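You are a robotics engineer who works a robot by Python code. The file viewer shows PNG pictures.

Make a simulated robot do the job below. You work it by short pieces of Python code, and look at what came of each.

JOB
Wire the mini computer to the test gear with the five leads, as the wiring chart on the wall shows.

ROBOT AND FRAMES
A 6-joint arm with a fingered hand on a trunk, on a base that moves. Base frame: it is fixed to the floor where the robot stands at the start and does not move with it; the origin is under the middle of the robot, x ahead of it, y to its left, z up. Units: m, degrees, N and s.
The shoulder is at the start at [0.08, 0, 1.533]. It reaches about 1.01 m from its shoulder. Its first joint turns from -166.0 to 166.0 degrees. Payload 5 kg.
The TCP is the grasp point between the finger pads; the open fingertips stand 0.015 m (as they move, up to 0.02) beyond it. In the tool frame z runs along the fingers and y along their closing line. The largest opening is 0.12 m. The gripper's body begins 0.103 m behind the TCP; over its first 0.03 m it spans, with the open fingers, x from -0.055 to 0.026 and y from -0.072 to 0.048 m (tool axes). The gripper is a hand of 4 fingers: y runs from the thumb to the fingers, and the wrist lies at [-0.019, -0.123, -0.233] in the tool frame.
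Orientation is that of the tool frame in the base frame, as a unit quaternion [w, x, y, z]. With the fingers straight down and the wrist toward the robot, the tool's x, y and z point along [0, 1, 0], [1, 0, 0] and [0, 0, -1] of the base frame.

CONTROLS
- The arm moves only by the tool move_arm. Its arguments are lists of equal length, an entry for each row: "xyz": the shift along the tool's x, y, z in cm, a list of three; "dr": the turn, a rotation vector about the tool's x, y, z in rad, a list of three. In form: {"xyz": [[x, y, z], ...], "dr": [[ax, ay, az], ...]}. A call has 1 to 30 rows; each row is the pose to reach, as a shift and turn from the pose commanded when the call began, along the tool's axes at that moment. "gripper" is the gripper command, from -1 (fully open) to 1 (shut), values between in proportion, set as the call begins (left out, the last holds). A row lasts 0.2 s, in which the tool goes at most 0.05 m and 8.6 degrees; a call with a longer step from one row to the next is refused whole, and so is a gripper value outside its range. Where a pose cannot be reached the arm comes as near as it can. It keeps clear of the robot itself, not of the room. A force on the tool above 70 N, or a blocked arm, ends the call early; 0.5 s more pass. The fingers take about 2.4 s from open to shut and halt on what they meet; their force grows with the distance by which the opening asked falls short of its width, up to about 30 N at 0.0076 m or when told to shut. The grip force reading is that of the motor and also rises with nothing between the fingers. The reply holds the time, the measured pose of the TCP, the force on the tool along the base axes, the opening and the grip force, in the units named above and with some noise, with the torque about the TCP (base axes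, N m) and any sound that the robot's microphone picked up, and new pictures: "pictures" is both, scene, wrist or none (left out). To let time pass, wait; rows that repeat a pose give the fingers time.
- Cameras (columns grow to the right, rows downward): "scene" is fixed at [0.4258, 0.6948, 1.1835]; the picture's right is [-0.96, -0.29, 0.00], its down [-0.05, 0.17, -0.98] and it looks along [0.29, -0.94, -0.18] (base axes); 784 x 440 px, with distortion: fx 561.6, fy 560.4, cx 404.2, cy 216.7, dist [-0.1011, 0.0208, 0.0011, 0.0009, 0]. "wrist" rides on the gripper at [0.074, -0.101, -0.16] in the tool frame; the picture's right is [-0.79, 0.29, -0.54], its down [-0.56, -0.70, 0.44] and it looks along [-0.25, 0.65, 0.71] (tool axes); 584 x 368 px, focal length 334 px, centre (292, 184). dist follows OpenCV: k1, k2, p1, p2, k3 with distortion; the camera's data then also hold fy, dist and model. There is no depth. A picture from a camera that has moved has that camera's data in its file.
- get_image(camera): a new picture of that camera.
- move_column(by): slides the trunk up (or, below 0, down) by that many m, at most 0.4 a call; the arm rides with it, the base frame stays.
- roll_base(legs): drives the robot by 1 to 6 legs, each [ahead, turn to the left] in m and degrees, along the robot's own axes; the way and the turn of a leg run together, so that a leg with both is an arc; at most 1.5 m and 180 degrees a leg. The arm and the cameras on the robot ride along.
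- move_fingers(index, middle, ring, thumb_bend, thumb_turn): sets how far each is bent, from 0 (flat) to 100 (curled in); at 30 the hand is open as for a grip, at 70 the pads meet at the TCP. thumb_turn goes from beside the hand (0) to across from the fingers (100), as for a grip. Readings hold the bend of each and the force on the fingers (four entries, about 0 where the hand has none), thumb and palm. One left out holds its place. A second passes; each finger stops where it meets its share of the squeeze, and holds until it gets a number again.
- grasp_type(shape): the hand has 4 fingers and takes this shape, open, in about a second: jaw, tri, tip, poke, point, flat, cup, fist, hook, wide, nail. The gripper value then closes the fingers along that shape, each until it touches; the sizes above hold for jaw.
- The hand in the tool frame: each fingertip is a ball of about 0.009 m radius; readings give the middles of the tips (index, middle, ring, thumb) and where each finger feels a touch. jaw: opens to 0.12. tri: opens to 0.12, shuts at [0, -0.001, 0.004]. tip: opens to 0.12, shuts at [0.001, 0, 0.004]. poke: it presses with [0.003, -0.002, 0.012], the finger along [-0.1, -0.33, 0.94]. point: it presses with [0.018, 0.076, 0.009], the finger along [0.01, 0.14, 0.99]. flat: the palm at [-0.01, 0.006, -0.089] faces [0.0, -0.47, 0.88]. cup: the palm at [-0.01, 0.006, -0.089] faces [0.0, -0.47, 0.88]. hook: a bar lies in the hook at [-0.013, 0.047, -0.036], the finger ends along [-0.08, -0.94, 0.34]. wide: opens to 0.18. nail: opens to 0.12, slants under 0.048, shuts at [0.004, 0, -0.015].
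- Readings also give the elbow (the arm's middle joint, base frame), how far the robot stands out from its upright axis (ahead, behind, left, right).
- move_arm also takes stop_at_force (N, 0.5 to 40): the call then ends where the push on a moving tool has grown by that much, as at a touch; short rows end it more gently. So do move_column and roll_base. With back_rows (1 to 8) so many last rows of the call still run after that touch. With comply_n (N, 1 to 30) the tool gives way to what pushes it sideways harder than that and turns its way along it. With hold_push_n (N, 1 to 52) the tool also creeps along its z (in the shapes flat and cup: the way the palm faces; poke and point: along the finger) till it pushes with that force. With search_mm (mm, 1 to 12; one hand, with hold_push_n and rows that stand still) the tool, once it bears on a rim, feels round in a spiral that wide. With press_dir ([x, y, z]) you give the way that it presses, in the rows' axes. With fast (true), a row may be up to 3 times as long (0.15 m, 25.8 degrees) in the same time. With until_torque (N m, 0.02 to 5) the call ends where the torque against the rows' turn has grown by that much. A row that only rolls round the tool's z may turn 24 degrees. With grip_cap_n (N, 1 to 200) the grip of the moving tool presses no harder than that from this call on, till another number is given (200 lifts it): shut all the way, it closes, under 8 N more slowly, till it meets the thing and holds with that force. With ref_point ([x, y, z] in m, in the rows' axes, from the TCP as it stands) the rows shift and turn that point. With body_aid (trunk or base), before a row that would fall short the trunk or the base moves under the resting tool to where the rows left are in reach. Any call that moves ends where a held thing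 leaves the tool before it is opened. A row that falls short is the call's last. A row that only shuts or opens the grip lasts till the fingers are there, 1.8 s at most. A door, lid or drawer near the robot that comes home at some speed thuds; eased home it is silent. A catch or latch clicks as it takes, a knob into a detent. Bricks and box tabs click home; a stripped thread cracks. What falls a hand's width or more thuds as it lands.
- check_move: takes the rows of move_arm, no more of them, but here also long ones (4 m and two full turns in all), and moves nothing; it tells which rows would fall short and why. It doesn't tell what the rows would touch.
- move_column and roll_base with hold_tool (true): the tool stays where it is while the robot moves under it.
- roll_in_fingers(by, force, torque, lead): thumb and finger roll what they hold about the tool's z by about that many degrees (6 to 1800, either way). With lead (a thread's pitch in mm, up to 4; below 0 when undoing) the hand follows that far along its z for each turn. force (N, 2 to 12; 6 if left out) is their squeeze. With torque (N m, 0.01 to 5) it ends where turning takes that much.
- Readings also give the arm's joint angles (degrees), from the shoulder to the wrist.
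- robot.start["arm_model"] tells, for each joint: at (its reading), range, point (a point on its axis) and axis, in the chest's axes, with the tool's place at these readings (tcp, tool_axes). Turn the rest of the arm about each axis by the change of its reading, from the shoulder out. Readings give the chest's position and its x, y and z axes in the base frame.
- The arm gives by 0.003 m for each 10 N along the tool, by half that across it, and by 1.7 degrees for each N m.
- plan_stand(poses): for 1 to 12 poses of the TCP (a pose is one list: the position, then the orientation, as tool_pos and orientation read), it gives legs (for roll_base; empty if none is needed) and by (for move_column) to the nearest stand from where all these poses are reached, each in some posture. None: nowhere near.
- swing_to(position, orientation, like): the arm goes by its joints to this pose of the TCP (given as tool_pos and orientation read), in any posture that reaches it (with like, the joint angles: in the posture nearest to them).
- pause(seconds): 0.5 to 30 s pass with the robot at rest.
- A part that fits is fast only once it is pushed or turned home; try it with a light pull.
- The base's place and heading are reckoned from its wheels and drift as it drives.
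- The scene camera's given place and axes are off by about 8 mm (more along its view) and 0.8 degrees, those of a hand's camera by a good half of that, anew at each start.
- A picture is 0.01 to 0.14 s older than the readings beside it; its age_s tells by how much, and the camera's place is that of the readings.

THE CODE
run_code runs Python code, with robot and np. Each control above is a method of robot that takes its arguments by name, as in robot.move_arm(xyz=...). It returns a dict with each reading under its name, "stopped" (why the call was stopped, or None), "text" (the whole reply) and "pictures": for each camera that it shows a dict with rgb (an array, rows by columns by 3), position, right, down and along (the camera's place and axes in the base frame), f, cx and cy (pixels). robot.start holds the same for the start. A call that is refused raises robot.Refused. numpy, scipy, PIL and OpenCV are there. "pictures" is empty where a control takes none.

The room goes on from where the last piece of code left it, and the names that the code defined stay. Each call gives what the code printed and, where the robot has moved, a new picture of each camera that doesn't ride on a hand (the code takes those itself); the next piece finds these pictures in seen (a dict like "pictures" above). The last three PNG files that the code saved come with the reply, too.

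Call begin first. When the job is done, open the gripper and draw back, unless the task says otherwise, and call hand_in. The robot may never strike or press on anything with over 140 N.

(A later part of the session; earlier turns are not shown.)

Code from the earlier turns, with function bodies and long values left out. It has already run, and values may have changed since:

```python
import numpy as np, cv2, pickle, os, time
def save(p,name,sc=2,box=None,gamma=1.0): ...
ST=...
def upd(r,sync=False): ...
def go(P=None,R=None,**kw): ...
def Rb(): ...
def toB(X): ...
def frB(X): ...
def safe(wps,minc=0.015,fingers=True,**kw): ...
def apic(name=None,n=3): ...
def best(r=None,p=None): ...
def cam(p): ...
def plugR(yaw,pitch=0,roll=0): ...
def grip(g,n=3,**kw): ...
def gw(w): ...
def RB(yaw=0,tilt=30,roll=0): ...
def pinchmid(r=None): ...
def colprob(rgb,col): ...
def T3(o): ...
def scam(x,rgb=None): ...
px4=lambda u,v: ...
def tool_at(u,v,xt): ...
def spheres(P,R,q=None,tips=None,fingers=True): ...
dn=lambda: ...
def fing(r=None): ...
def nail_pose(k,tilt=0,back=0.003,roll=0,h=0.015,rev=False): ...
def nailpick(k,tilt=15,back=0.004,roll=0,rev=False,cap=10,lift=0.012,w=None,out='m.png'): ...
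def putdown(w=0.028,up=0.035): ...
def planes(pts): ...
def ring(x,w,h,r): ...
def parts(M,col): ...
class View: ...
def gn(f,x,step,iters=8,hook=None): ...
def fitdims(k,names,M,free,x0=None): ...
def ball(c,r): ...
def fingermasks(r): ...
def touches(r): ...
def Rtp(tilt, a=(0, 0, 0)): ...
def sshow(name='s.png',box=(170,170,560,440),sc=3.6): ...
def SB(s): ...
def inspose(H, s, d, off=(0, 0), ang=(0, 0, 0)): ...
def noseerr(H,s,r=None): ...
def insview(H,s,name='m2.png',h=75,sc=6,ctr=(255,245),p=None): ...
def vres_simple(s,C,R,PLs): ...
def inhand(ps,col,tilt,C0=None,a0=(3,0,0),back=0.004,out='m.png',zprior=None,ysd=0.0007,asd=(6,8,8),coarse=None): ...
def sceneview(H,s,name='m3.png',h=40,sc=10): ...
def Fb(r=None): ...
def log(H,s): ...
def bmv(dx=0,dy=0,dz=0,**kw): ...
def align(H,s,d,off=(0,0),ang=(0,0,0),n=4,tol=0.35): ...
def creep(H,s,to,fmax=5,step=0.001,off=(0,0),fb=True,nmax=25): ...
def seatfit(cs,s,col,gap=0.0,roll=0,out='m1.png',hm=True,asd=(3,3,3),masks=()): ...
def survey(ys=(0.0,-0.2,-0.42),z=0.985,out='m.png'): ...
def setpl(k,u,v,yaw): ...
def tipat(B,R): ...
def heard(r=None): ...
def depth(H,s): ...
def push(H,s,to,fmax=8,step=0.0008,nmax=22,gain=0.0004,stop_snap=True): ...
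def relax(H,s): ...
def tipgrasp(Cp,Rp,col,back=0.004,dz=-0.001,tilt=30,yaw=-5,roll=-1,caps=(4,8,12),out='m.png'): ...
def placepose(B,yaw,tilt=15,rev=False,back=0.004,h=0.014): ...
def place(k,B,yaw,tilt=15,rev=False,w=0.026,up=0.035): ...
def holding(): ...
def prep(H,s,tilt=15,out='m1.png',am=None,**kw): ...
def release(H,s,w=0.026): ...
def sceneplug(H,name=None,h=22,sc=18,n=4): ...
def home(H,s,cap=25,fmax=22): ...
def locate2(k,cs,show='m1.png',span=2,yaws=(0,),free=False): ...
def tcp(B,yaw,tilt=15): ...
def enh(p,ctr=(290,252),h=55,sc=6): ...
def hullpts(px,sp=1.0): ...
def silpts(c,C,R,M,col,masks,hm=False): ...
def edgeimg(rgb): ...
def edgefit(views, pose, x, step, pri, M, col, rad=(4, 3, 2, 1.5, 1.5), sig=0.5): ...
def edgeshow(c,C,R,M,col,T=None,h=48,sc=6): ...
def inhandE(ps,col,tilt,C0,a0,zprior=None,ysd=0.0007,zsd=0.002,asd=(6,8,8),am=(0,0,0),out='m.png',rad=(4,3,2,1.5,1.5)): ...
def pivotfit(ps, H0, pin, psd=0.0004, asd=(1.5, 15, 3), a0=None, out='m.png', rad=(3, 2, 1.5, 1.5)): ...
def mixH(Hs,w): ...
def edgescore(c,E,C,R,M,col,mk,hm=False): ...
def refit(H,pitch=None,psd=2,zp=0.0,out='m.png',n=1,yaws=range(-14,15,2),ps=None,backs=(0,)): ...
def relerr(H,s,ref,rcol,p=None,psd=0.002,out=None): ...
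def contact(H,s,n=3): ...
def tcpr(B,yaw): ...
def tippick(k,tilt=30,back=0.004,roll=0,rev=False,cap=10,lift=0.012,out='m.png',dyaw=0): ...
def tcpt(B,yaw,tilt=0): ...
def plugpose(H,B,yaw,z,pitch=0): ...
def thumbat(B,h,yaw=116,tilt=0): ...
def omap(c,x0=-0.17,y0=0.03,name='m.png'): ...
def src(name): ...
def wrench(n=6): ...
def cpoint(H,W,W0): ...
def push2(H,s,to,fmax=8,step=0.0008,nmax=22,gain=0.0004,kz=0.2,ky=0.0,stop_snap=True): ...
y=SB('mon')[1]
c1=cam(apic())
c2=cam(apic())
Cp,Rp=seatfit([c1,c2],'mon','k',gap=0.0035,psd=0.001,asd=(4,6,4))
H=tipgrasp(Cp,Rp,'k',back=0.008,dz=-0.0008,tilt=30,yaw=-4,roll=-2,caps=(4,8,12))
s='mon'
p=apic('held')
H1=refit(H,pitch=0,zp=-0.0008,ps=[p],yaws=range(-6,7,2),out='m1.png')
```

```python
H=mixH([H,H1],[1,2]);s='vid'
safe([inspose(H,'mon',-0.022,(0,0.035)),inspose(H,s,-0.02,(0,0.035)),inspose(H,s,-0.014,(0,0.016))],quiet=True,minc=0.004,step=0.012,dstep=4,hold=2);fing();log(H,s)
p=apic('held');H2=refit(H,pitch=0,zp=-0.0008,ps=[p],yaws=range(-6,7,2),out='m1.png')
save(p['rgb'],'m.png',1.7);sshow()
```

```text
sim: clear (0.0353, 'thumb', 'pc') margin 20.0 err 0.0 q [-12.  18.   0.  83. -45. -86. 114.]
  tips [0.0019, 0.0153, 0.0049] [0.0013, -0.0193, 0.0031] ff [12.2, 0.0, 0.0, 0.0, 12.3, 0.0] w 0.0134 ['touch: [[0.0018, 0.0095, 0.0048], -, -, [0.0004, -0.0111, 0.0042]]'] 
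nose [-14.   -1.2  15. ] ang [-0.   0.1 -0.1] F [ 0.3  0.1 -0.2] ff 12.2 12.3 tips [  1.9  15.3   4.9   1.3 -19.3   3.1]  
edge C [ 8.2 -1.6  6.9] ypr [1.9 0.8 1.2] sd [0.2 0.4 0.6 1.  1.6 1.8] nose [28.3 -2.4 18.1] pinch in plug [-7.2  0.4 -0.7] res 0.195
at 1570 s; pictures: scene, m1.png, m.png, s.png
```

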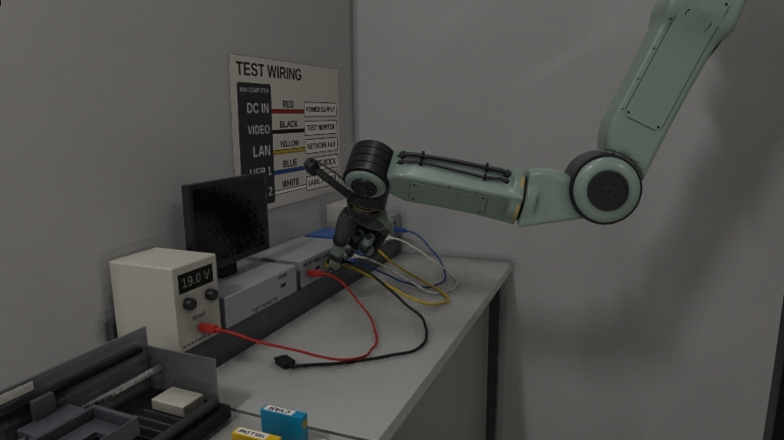

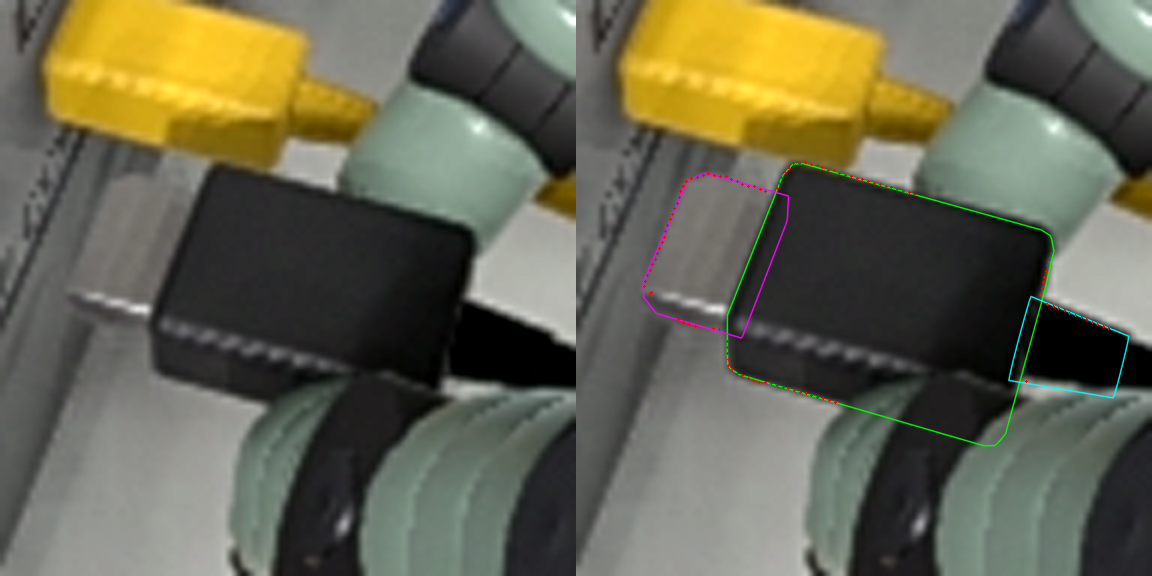

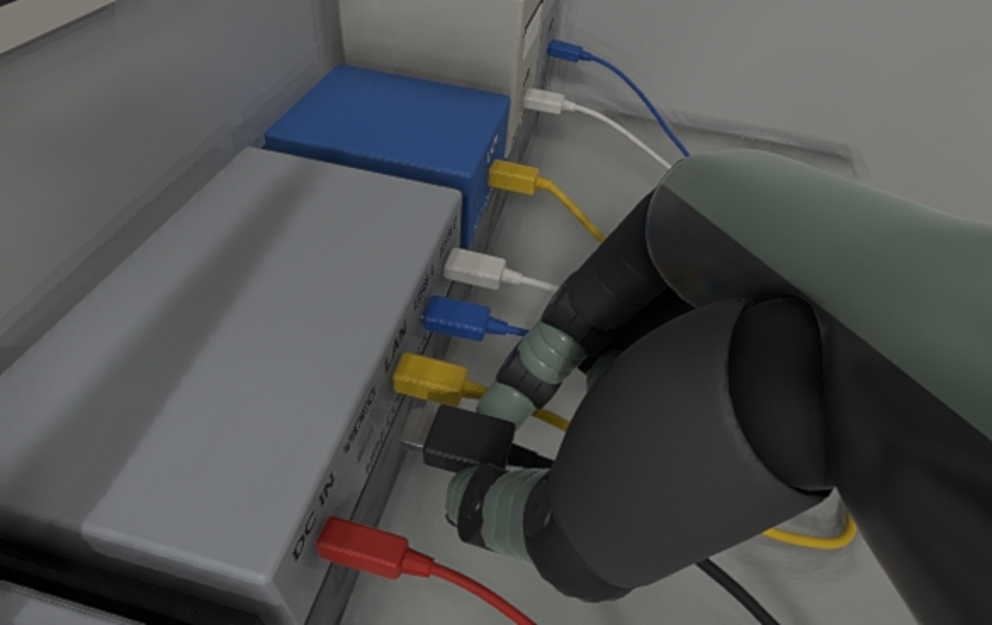

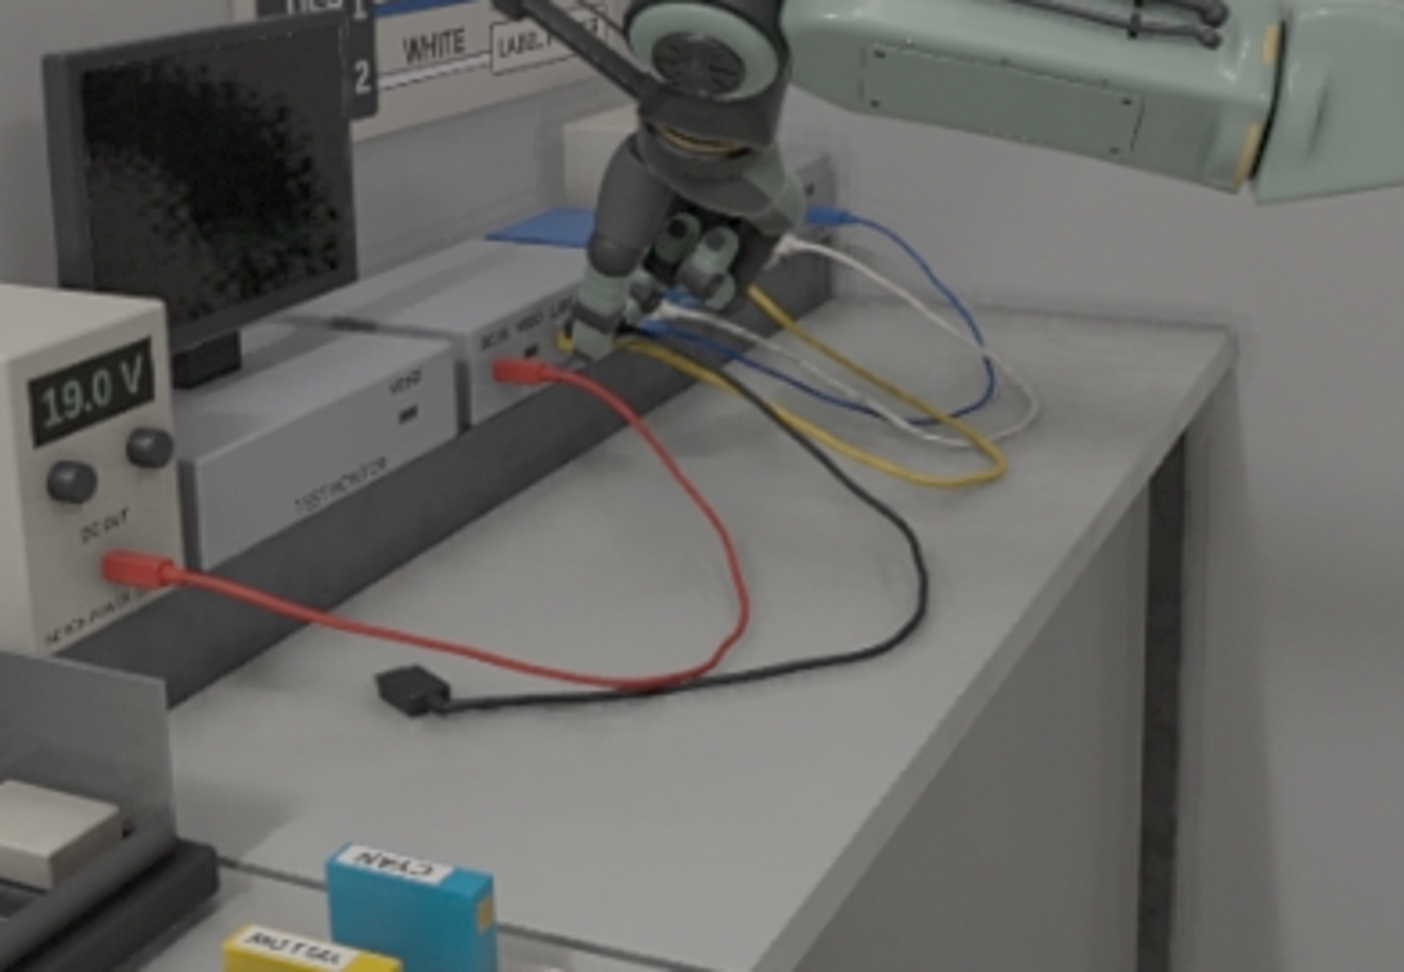

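```python
H=mixH([H1,H2],[1,1.5]);OFF=(0.0008,0.0008)
go(*inspose(H,s,-0.012,OFF),step=0.004,hold=2,quiet=True,stop_at_force=4);log(H,s)
align(H,s,-0.004,off=OFF)
p=apic('held');H3=refit(H,pitch=0.4,zp=-0.0008,ps=[p],yaws=range(-4,5,2),out='m1.png')
try: relerr(H3,s,'lan','y',p=p);relerr(H3,s,'dc','r',p=p)
except Exception as e: print(e)
insview(H3,s,p=p);
```

```text
nose [-13.2  -0.3  -1.1] ang [ 0.  -0.3 -0.1] F [ 0.2 -0.2 -0.1] ff 12.1 12.3 tips [  1.9  15.3   4.9   1.3 -19.3   3.1]  
nose [-3.8  0.9  0.8] ang [-0.  -0.2 -0.1] F [-0.2 -0.1  0.1] ff 12.2 12.3 tips [  1.9  15.3   4.9   1.3 -19.3   3.1]  
edge C [ 8.6 -1.8  6.7] ypr [2.3 1.2 1.2] sd [0.2 0.3 0.6 0.9 1.6 1.8] nose [28.7 -2.7 17.8] pinch in plug [-7.4  0.3 -1. ] res 0.198
seat lan front [1.3 1.2 1. ] ypr [-0.2  0.5 -1. ]
rel nose [-5.   0.1  0.5]
seat dc front [0.9 1.  2. ] ypr [-0.6  0.5  2. ]
rel nose [-4.7  0.2 -0.6]
at 1572 s; pictures: scene, m1.png, m2.png
```

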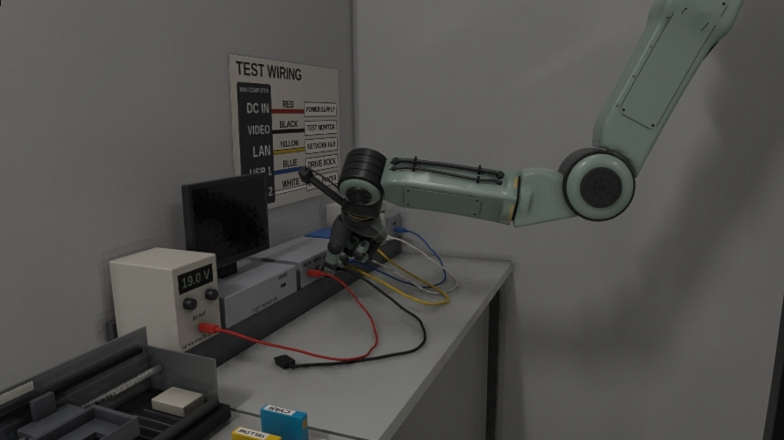

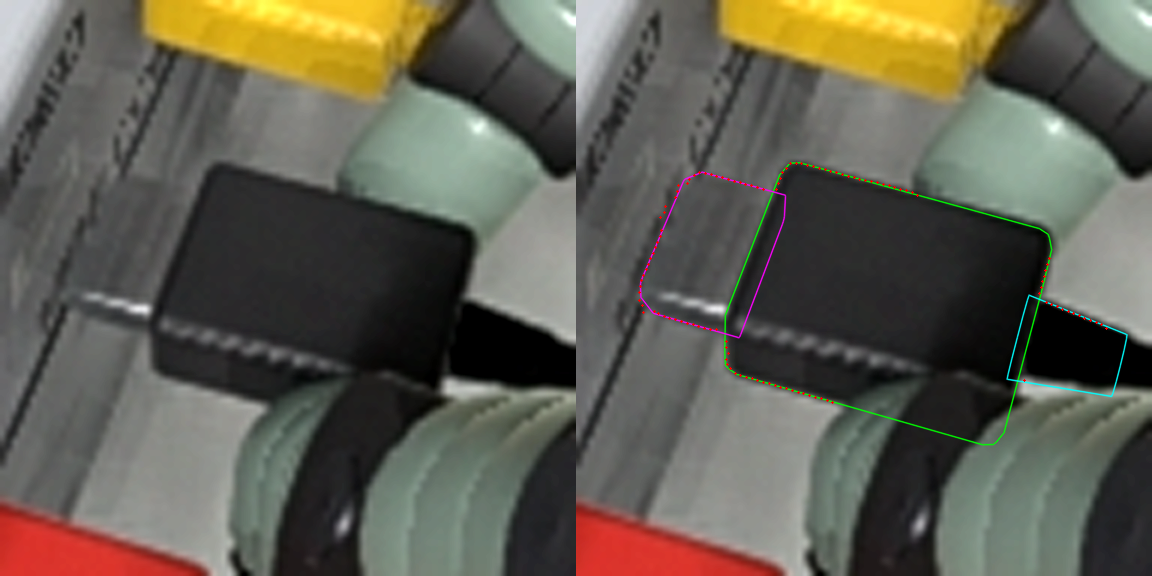

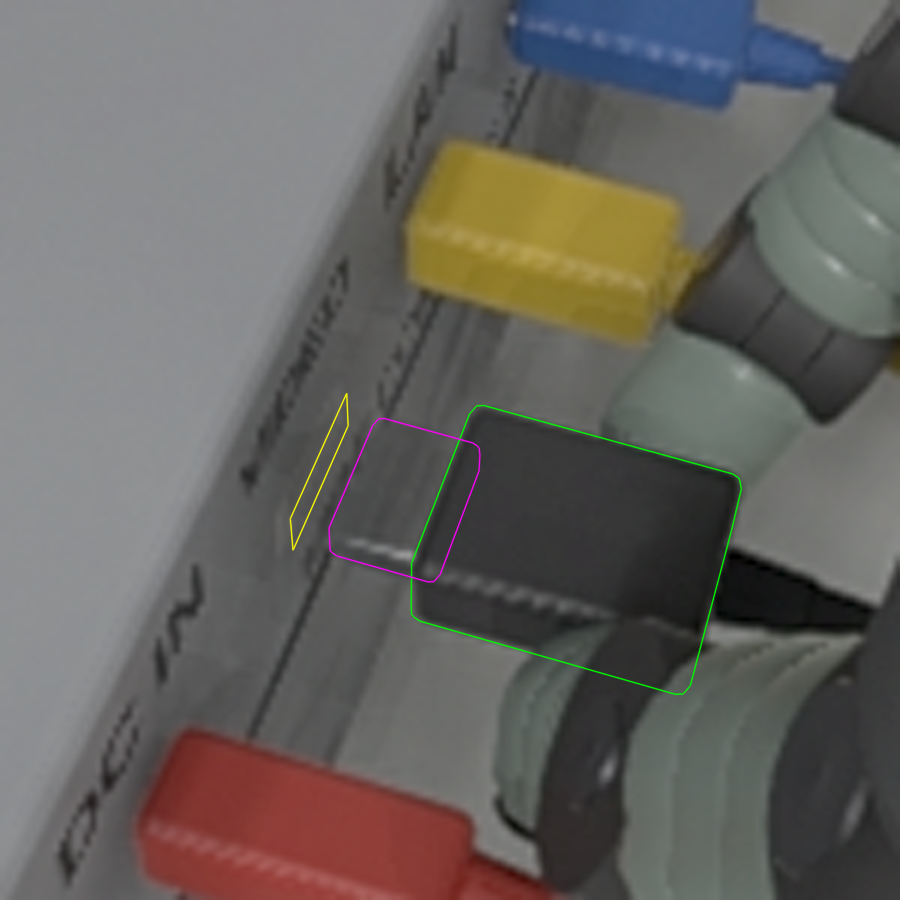

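```python
H=mixH([H2,H3],[1,1]);OFF=(0.0010,0.0012)
W0=wrench(8)
creep(H,s,0.006,fmax=1.8,off=OFF)
push2(H,s,0.008,fmax=4.8,kz=-0.03)
p=apic('held');insview(H,s,p=p);fing()
```

```text
nose [-3.   0.4  0.4] ang [ 0.   0.3 -0.2] F [0.1 0.  0.2] ff 12.2 12.3 tips [  1.9  15.3   4.9   1.3 -19.3   3.1]  
nose [-2.6  1.4  1. ] ang [ 0.1  0.3 -0.2] F [-0.1 -0.2  0.1] ff 12.2 12.3 tips [  1.9  15.3   4.9   1.3 -19.3   3.1]  
nose [-0.9  1.   1.3] ang [ 0.1  0.4 -0.2] F [ 0.1 -0.   0.3] ff 12.2 12.3 tips [  1.9  15.3   4.9   1.3 -19.3   3.1]  
nose [0.5 1.2 1.4] ang [ 0.1  0.4 -0.2] F [-0.2  0.4 -0. ] ff 12.3 12.3 tips [  1.9  15.3   4.9   1.3 -19.3   3.1]  
nose [1.3 0.6 1.8] ang [ 0.1  0.4 -0.2] F [ 0.1  0.1 -0.4] ff 12.3 12.3 tips [  1.9  15.3   4.9   1.3 -19.3   3.1]  
nose [1.8 0.7 1.6] ang [ 0.1  0.3 -0.2] F [0.  0.  0.3] ff 12.4 12.6 tips [  1.9  15.3   4.9   1.3 -19.3   3.1]  
nose [3.1 0.7 1.3] ang [ 0.   0.3 -0.2] F [-1.2 -0.9 -0.4] ff 12.7 12.5 tips [  1.9  15.3   4.9   0.8 -18.5   2.8]  
nose [3.8 0.8 1.6] ang [-0.   0.3 -0.2] F [-2.  -0.9  0. ] ff 12.8 12.7 tips [  1.9  15.3   4.9   0.8 -18.5   2.8]  
d 2.8 nose [3.3 0.  0.3] ang [ 0.   0.2 -0.3] F [-3.1 -0.3 -0.4] ff 13.4 12.5 tips [  1.9  15.3   4.9  -1.1 -18.4   2.9]  
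d 3.9 nose [4.4 0.8 2.2] ang [ 0.1  0.3 -0.2] F [-3.2 -0.2 -0.4] ff 13.2 12.6 tips [  1.9  15.3   4.9  -1.1 -18.4   2.9]  
d 3.8 nose [4.6 0.5 0.9] ang [ 0.1  0.2 -0.3] F [-4.8 -0.   0. ] ff 13.6 12.9 tips [  1.9  15.3   4.9   0.3 -18.3   3.2]  
d 4.3 nose [ 5.2 -0.4  1.2] ang [ 0.   0.2 -0.3] F [-5.2 -0.   0.1] ff 14.1 13.4 tips [  1.9  15.3   4.9   0.3 -18.3   3.2]  
  tips [0.0019, 0.0153, 0.0049] [0.0003, -0.0183, 0.0032] ff [14.1, 0.1, 0.0, 0.0, 13.4, 0.1] w 0.0135 ['touch: [[0.0027, 0.01, 0.0047], -, -, [-0.0004, -0.0118, 0.0032]]']
at 1586 s; pictures: scene, m2.png
```

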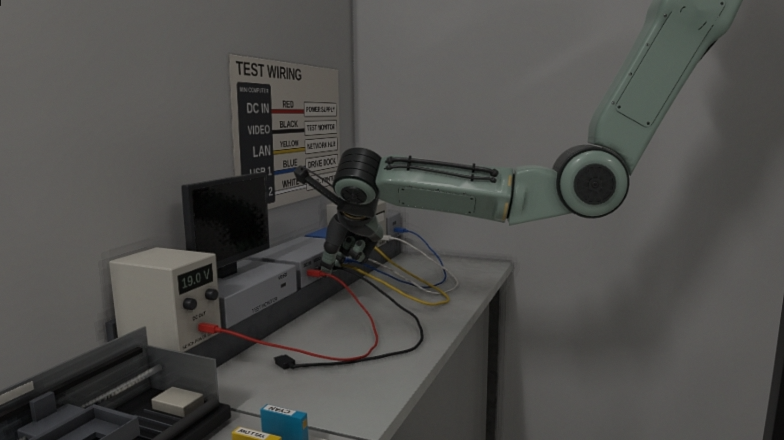

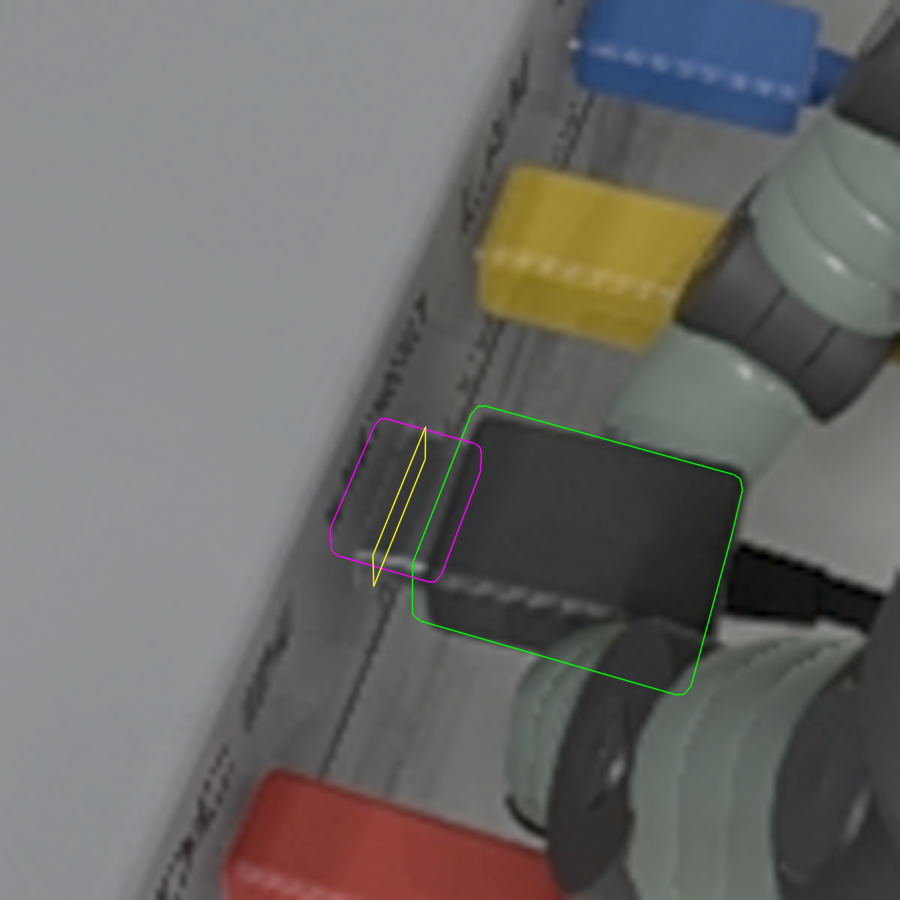

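```python
grip(1,3,grip_cap_n=16);log(H,s)
push2(H,s,0.010,fmax=7.8,kz=-0.03)
p=apic('held');insview(H,s,p=p);fing()
Hp=inhandE([p],'k',30,H['C']+H['R']@[-0.001,0,0],H['a']+[3,0,0],am=H['a'],asd=(6,2,2),zprior=-0.0008,zsd=0.0007,out='m1.png');print(noseerr(Hp,s))
```

```text
nose [5.  0.5 0.6] ang [ 0.1  0.2 -0.3] F [-5.2 -0.  -0.1] ff 16.2 15.5 tips [  1.9  15.7   6.    0.3 -18.3   3.2]  
d 4.8 nose [6.  0.1 0.9] ang [ 0.1  0.2 -0.2] F [-6.7  1.2  0. ] ff 17.2 15.9 tips [  1.9  15.7   6.    0.3 -18.3   3.2]  
d 5.8 nose [7.1 0.2 1.2] ang [ 0.1  0.1 -0.2] F [-7.5  0.8 -0.3] ff 17.3 16.1 tips [  1.9  15.7   6.    0.3 -18.3   3.2]  
d 6.4 nose [ 7.7 -0.   1.7] ang [ 0.   0.2 -0.3] F [-7.9 -0.1  0.3] ff 16.7 16.3 tips [  1.9  15.7   6.    0.2 -16.8   3.4]  
  tips [0.0019, 0.0157, 0.006] [0.0002, -0.0168, 0.0034] ff [16.7, 0.0, 0.0, 0.0, 16.3, 0.0] w 0.0121 ['touch: [[0.0014, 0.0107, 0.0056], -, -, [0.0002, -0.0112, 0.0033]]'] 
edge C [ 7.2 -0.7  7.1] ypr [5.5 0.5 1.5] sd [0.2 0.3 0.5 1.  1.6 1.8] nose [27.1 -2.9 18.4] pinch in plug [-6.6  0.2 -0.9] res 0.171
(array([6.7849, 0.4157, 0.6434]), array([ 3.4122, -0.4199,  0.0448]))
at 1589 s; pictures: scene, m2.png, m1.png
```

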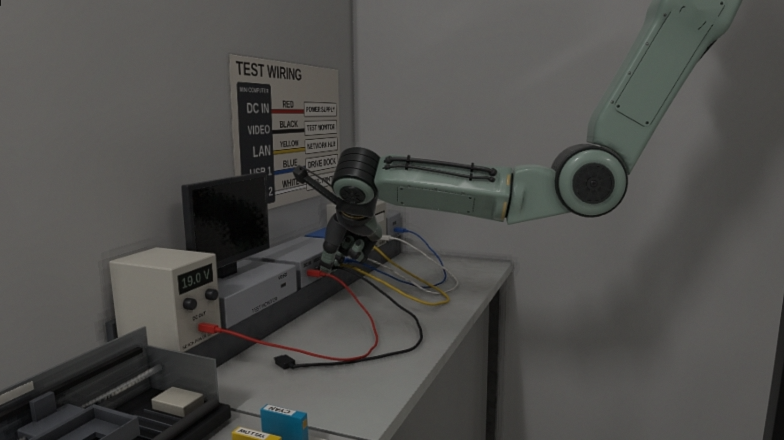

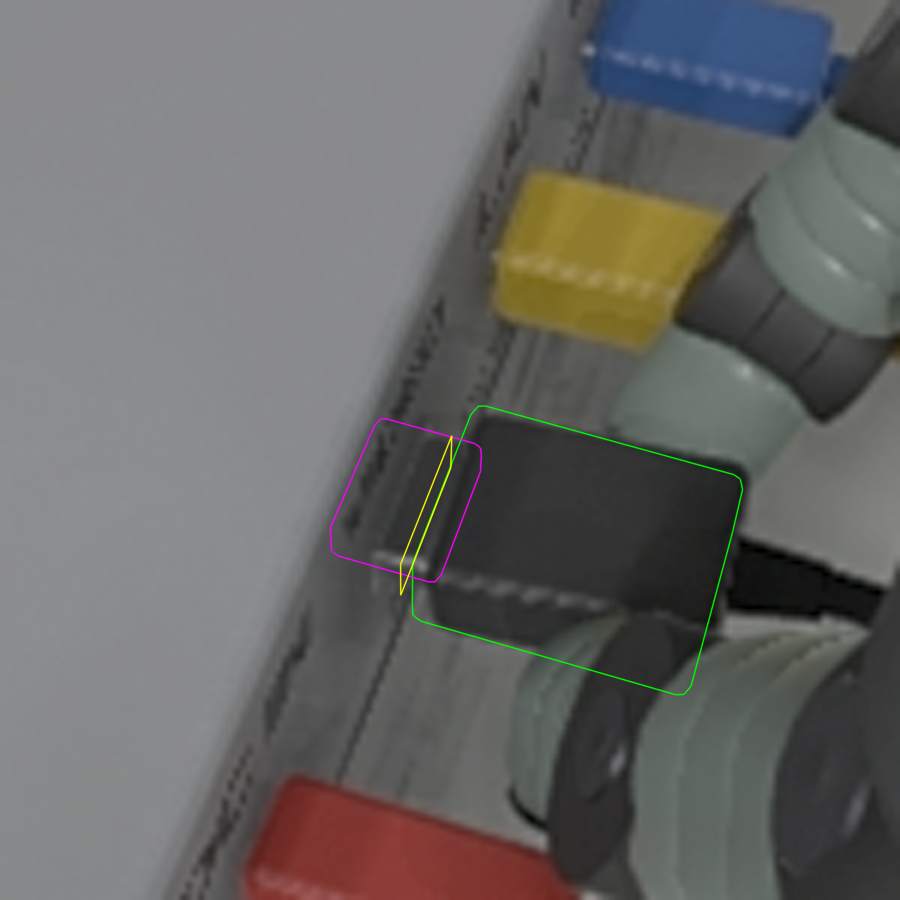

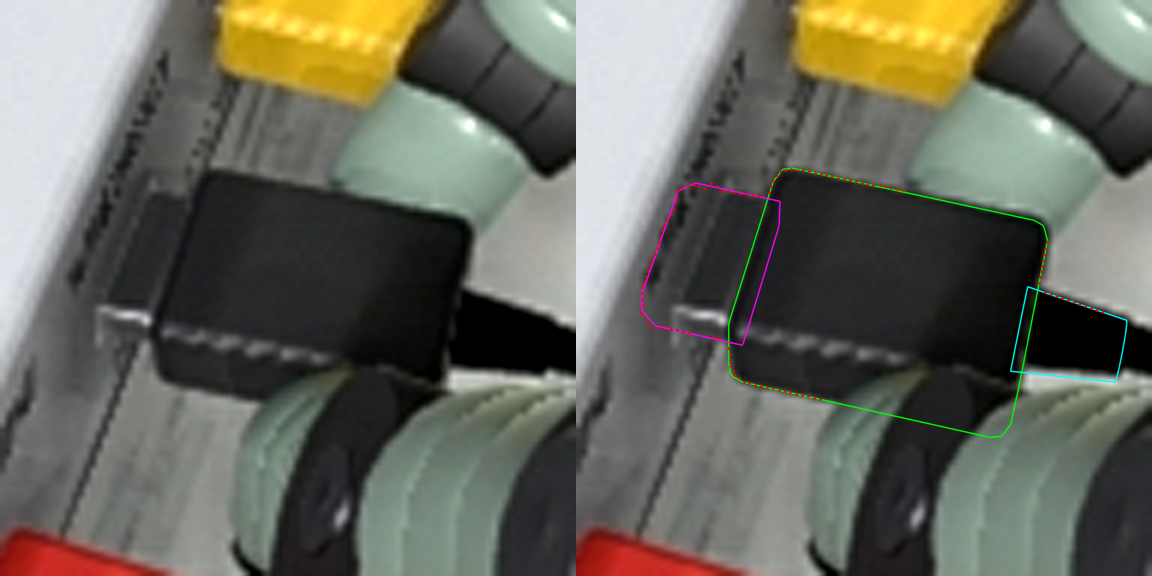

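```python
def turn_about(Pw,dyaw=0,dpitch=0,**kw):
    Q=Rb()@plugR(dyaw,dpitch,0)@Rb().T
    return go(Pw+Q@(ST.P-Pw),Q@ST.R,quiet=True,**kw)
H=Hp;P,R=best()
turn_about(P+R@H['nose']+Rb()@[-0.003,0,0],-2.3,0,dstep=0.8,hold=3);log(H,s)
r=push2(H,s,0.014,fmax=15,kz=-0.03,nmax=14);print('snap',r)
p=apic('held');insview(H,s,p=p);fing()
```

```text
nose [ 6.1 -0.1 -0.3] ang [ 1.2 -0.6  0.2] F [-7.3 -1.2  0.5] ff 16.2 19.2 tips [  1.9  15.7   6.    0.2 -16.8   3.4]  
d 4.7 nose [ 6.1  0.2 -0.6] ang [ 1.2 -0.6  0.2] F [-8.2 -0.8  0.5] ff 16.0 19.1 tips [  1.9  15.7   6.    0.2 -16.8   3.4]  
d 4.8 nose [ 6.4  0.3 -0.9] ang [ 1.2 -0.7  0.2] F [-9.5 -0.6  0.4] ff 16.1 19.3 tips [  1.9  15.7   6.    0.2 -16.8   3.4]  
d 6.3 nose [8.1 0.2 0.1] ang [ 1.2 -0.5  0.2] F [-10.6  -0.8   0.2] ff 16.6 19.1 tips [  1.9  15.7   6.    0.2 -16.8   3.4]  
d 6.4 nose [ 8.4  0.5 -0.5] ang [ 1.2 -0.7  0.3] F [-11.6  -1.2   1. ] ff 16.4 19.2 tips [  1.9  15.7   6.    0.2 -16.8   3.4]  
d 5.6 nose [ 7.8 -0.5 -1.3] ang [ 1.1 -0.9  0.2] F [-13.    0.    0.1] ff 15.7 17.5 tips [  1.9  15.7   6.    0.2 -16.8   3.4]  
d 7.4 nose [ 9.5 -0.  -0.9] ang [ 1.1 -0.8  0.2] F [-12.8  -0.2  -0.9] ff 16.1 17.9 tips [  1.9  15.7   6.    0.2 -16.8   3.4]  
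d 7.9 nose [10.   0.2 -1.3] ang [ 1.2 -0.7  0.3] F [-12.7  -0.3   0. ] ff 17.0 18.9 tips [  1.9  15.7   6.    0.2 -16.8   3.4]  
d 9.2 nose [11.3 -0.4 -1.3] ang [ 1.2 -0.8  0.2] F [-12.    0.1   0. ] ff 17.1 19.2 tips [  1.9  15.7   6.    0.2 -16.8   3.4] ['heard: snap'] 
snap True
  tips [0.0019, 0.0157, 0.006] [0.0002, -0.0168, 0.0034] ff [17.1, 0.1, 0.1, 0.0, 19.2, 0.1] w 0.0121 ['touch: [[0.0006, 0.0108, 0.0055], -, -, [0.0002, -0.0131, 0.003]]']
at 1598 s; pictures: scene, m2.png
```

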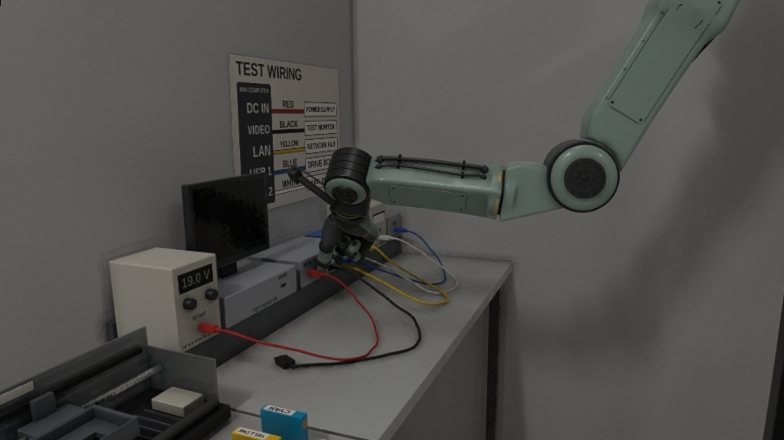

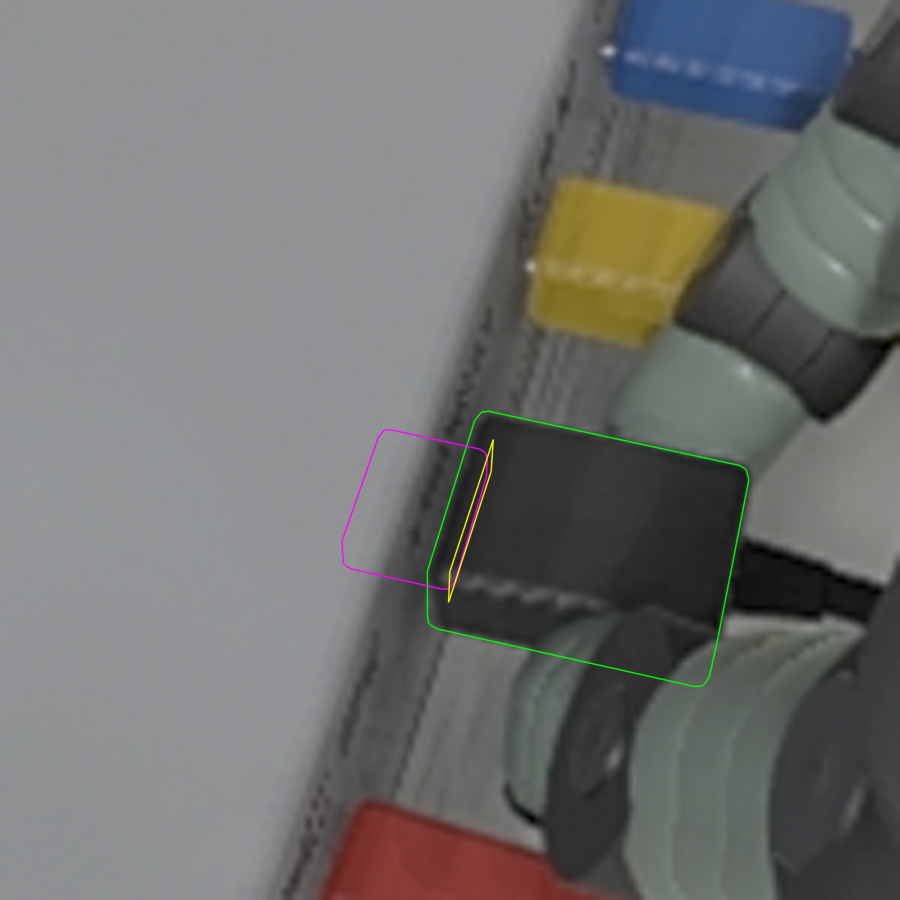

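```python
push2(H,s,0.03,fmax=14.3,step=0.001,nmax=4,kz=0,stop_snap=False)
relax(H,s);relax(H,s)
grip(1,3,grip_cap_n=6);log(H,s)
grip(gw(0.0205),6);log(H,s);fing()
save(enh(apic(),(280,245),70,6),'m.png',1)
```

```text
d 9.2 nose [11.5 -0.4 -1.1] ang [ 1.1 -0.8  0.2] F [-13.3   0.5  -0.7] ff 16.7 18.3 tips [  1.9  15.7   6.    0.2 -16.8   3.4]  
d 9.2 nose [11.7 -0.4 -1.5] ang [ 1.1 -0.9  0.2] F [-15.   -0.2  -0.8] ff 16.7 18.4 tips [  1.9  15.7   6.    0.2 -16.8   3.4]  
nose [ 8.8 -0.2 -0.6] ang [ 1.3 -0.4  0.2] F [-0.6 -0.5 -2.8] ff 15.9 18.3 tips [  2.1  14.6   6.6   2.6 -18.    2.9]  
nose [ 8.8 -0.2 -0.6] ang [ 1.3 -0.4  0.2] F [-0.6 -0.5 -2.8] ff 15.9 18.3 tips [  2.1  14.6   6.6   2.6 -18.    2.9]  
nose [ 8.9 -0.3  0.7] ang [ 1.2 -0.3  0.2] F [ 0.3 -1.  -1.8] ff 8.7 10.5 tips [  2.4  14.2   5.6   2.1 -19.    3.6]  
nose [ 8.3 -0.1  1.1] ang [ 1.1 -0.4  0.2] F [ 0.5 -0.7  0.2] ff 3.1 3.2 tips [  1.9  17.2   4.5   1.1 -19.1   2.4]  
  tips [0.0019, 0.0172, 0.0045] [0.0011, -0.0191, 0.0024] ff [3.1, 0.0, 0.0, 0.0, 3.2, 0.0] w 0.0184 ['touch: [[0.001, 0.0151, 0.0034], -, -, [0.0003, -0.0181, 0.0027]]']
at 1607 s; pictures: scene, m.png
```

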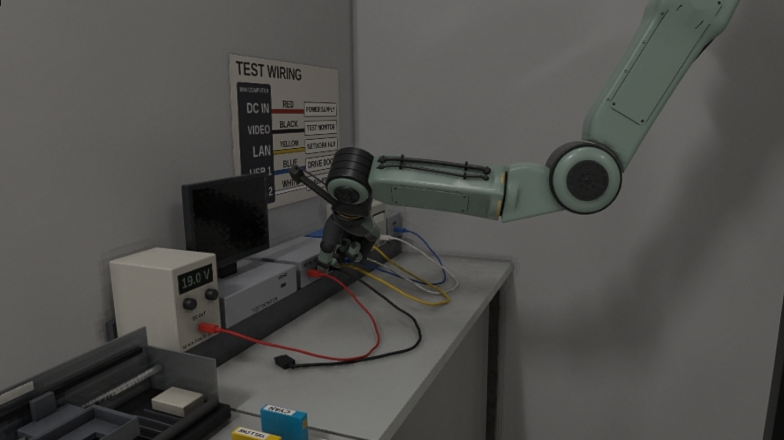

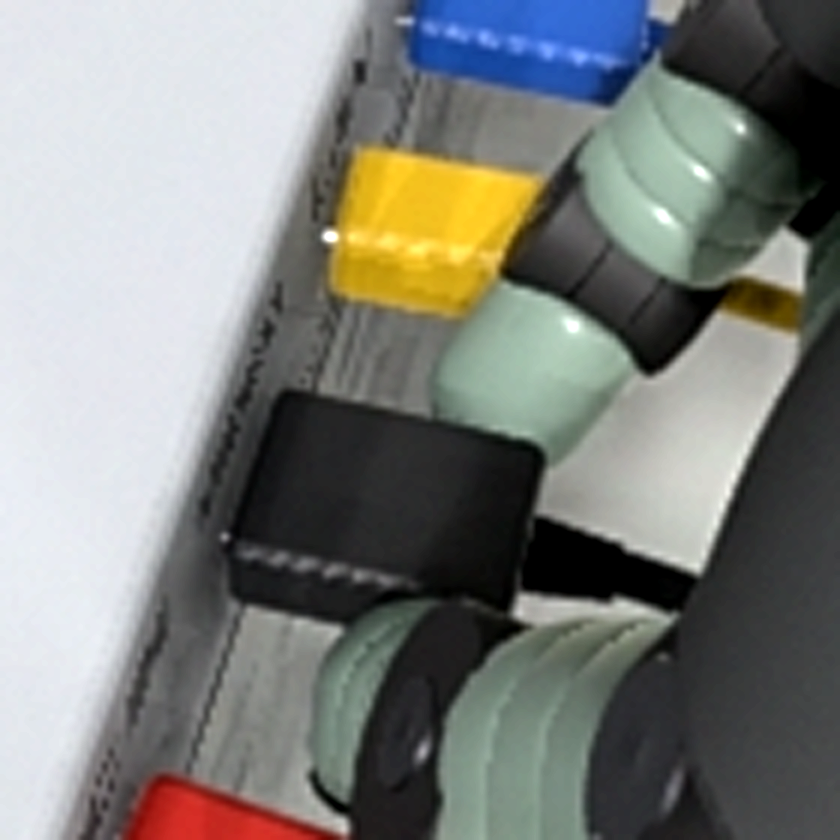

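```python
for i in range(6):
    bmv(0,0,0.002,hold=1);log(H,s)
    if np.abs(Fb()).max()>5: break
else:
    grip(gw(0.024),3);bmv(-0.004,0,0.012,step=0.004,stop_at_force=5);bmv(-0.025,0,0.03,step=0.012)
    y=SB('vid')[1]
    safe([(frB((-0.08,y-0.035,0.945)),RB(10,42))],quiet=True,hold=2)
    c=cam(apic())
    for s_,col in(('dc','r'),('lan','y'),('u1','b'),('u2','w'),('vid','k')): seatfit([c],s_,col,psd=0.001,out='m1.png' if s_=='vid' else None)
    save(c['rgb'],'m.png',2)
```

```text
nose [ 8.1 -1.1  1.2] ang [ 1.  -0.4  0.2] F [ 0.1 -0.4 -1.3] ff 1.7 1.5 tips [  2.5  16.8   3.3   1.  -19.4   2.8]  
nose [8.3 0.  3.8] ang [ 1.2 -0.3  0.2] F [-0.3  0.4  0.1] ff 0.6 0.9 tips [  0.3  17.1   5.    1.4 -20.4   3.5]  
nose [ 8.3 -1.   6.4] ang [ 1.1 -0.4  0.2] F [ 0.3 -0.5  0.4] ff 1.9 1.7 tips [  1.9  16.5   5.2   1.3 -19.9   3.3]  
nose [ 8.5 -0.9  8.2] ang [ 1.1 -0.4  0.1] F [-1.  -0.1  0.2] ff 0.7 0.6 tips [  1.6  17.5   5.4  -0.8 -20.2   4.6]  
nose [ 9.1 -0.4 11.2] ang [ 1.1 -0.3  0.2] F [-0.2  0.9  0. ] ff 0.0 0.0 tips [  2.1  19.2   5.4   0.7 -20.9   4.7]  stopped in row 2: the held thing left the tool; the commanded pose is now the measured one
nose [ 9.2 -0.8 13.4] ang [ 1.1 -0.3  0.2] F [ 0.7 -0.7  0. ] ff 0.0 0.0 tips [  2.1  19.2   5.4   0.7 -20.9   4.7]  
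sim: clear (0.0564, 'idx', 'pc') margin 34.2 err 0.0 q [ -5.   3.   0. 103. -38. -67. 104.]
seat dc front [0.3 0.9 0.2] ypr [-3.5  0.1  2.9]
seat lan front [-0.3  0.8  0.2] ypr [ 3.5 -0.1  4.5]
seat u1 front [-0.5  0.9  0.5] ypr [ 3.   1.8 -0.6]
seat u2 front [-0.2  1.1  0.6] ypr [-0.7 -0.1 -4.1]
seat vid front [0.4 0.2 0.2] ypr [-1.2 -1.8  0.5]
at 1617 s; pictures: scene, m1.png, m.png
```

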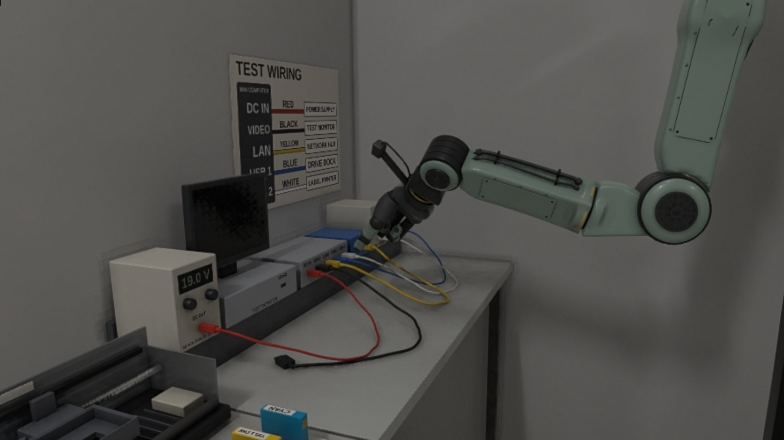

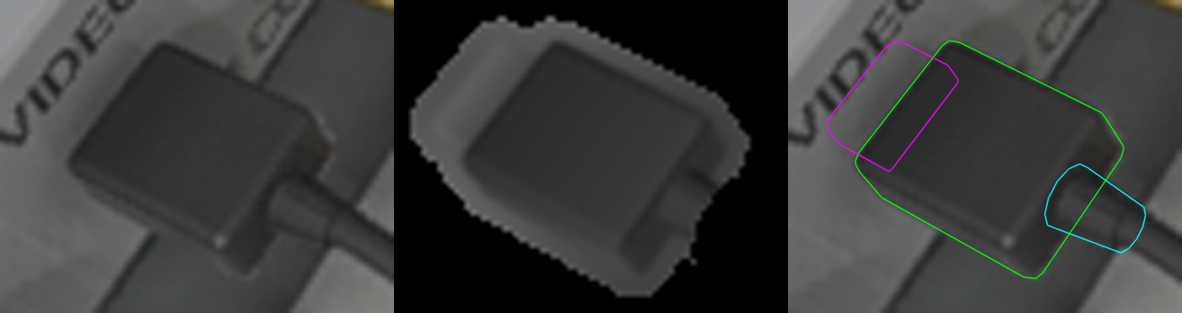

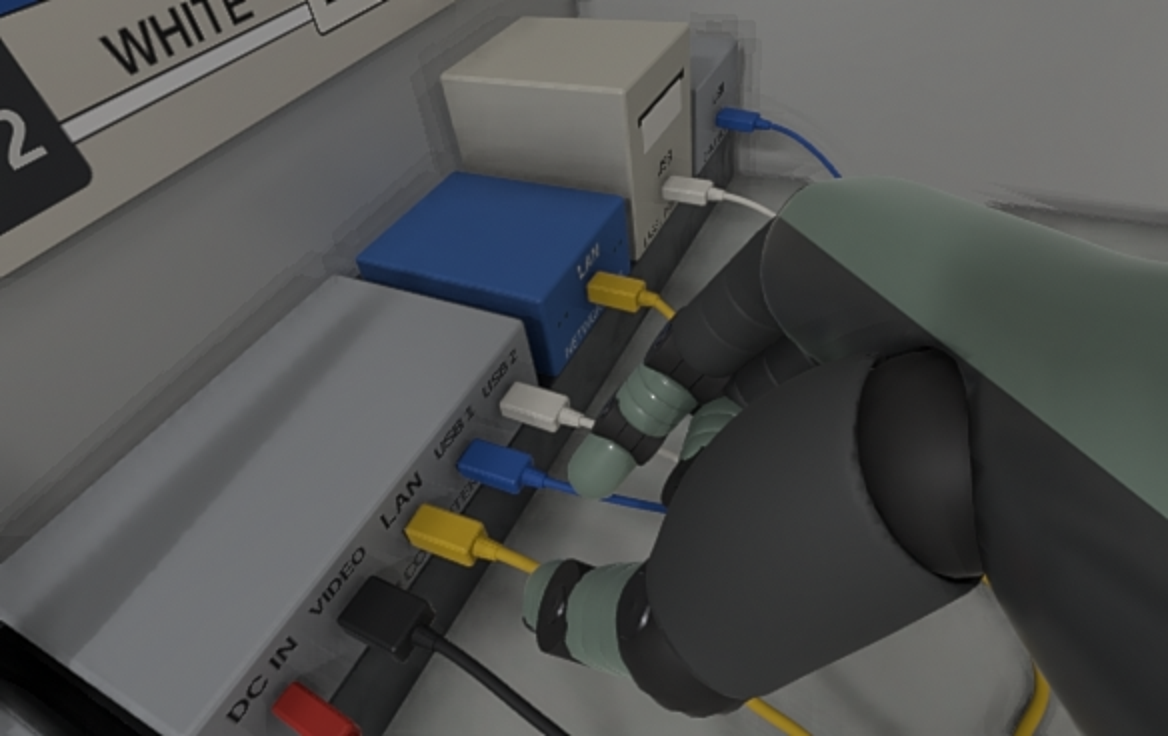

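```python
safe([(frB((-0.16,-0.24,0.99)),RB(30,25))],quiet=True,hold=1)
upd(robot.grasp_type(shape='nail'));grip(gw(0.031),10,grip_cap_n=200);fing()
survey((-0.1,0.04))
p=ST.pics[ST.sv[-1]];save(p['rgb'],'m1.png',1.8);sshow()
```

```text
sim: clear (0.0937, 'idx', 'pc') margin 24.8 err 0.0 q [ -8.  -0.   0. 122. -26. -86.  71.]
  tips [0.004, 0.025, -0.0139] [0.0028, -0.0252, -0.0162] ff [0.0, 0.0, 0.1, 0.0, 0.1, 0.0] w 0.0312 [] 
sim: clear (0.1662, 'dip', 'pc') margin 14.4 err 0.0 q [-15.  -8.   0. 133. -16. -89.  40.]
sim: clear (0.1704, 'idx', 'table') margin 15.9 err 0.0 q [-37.   2.   0. 123. -28. -96.  58.]
at 1627 s; pictures: scene, m.png, m1.png, s.png
```

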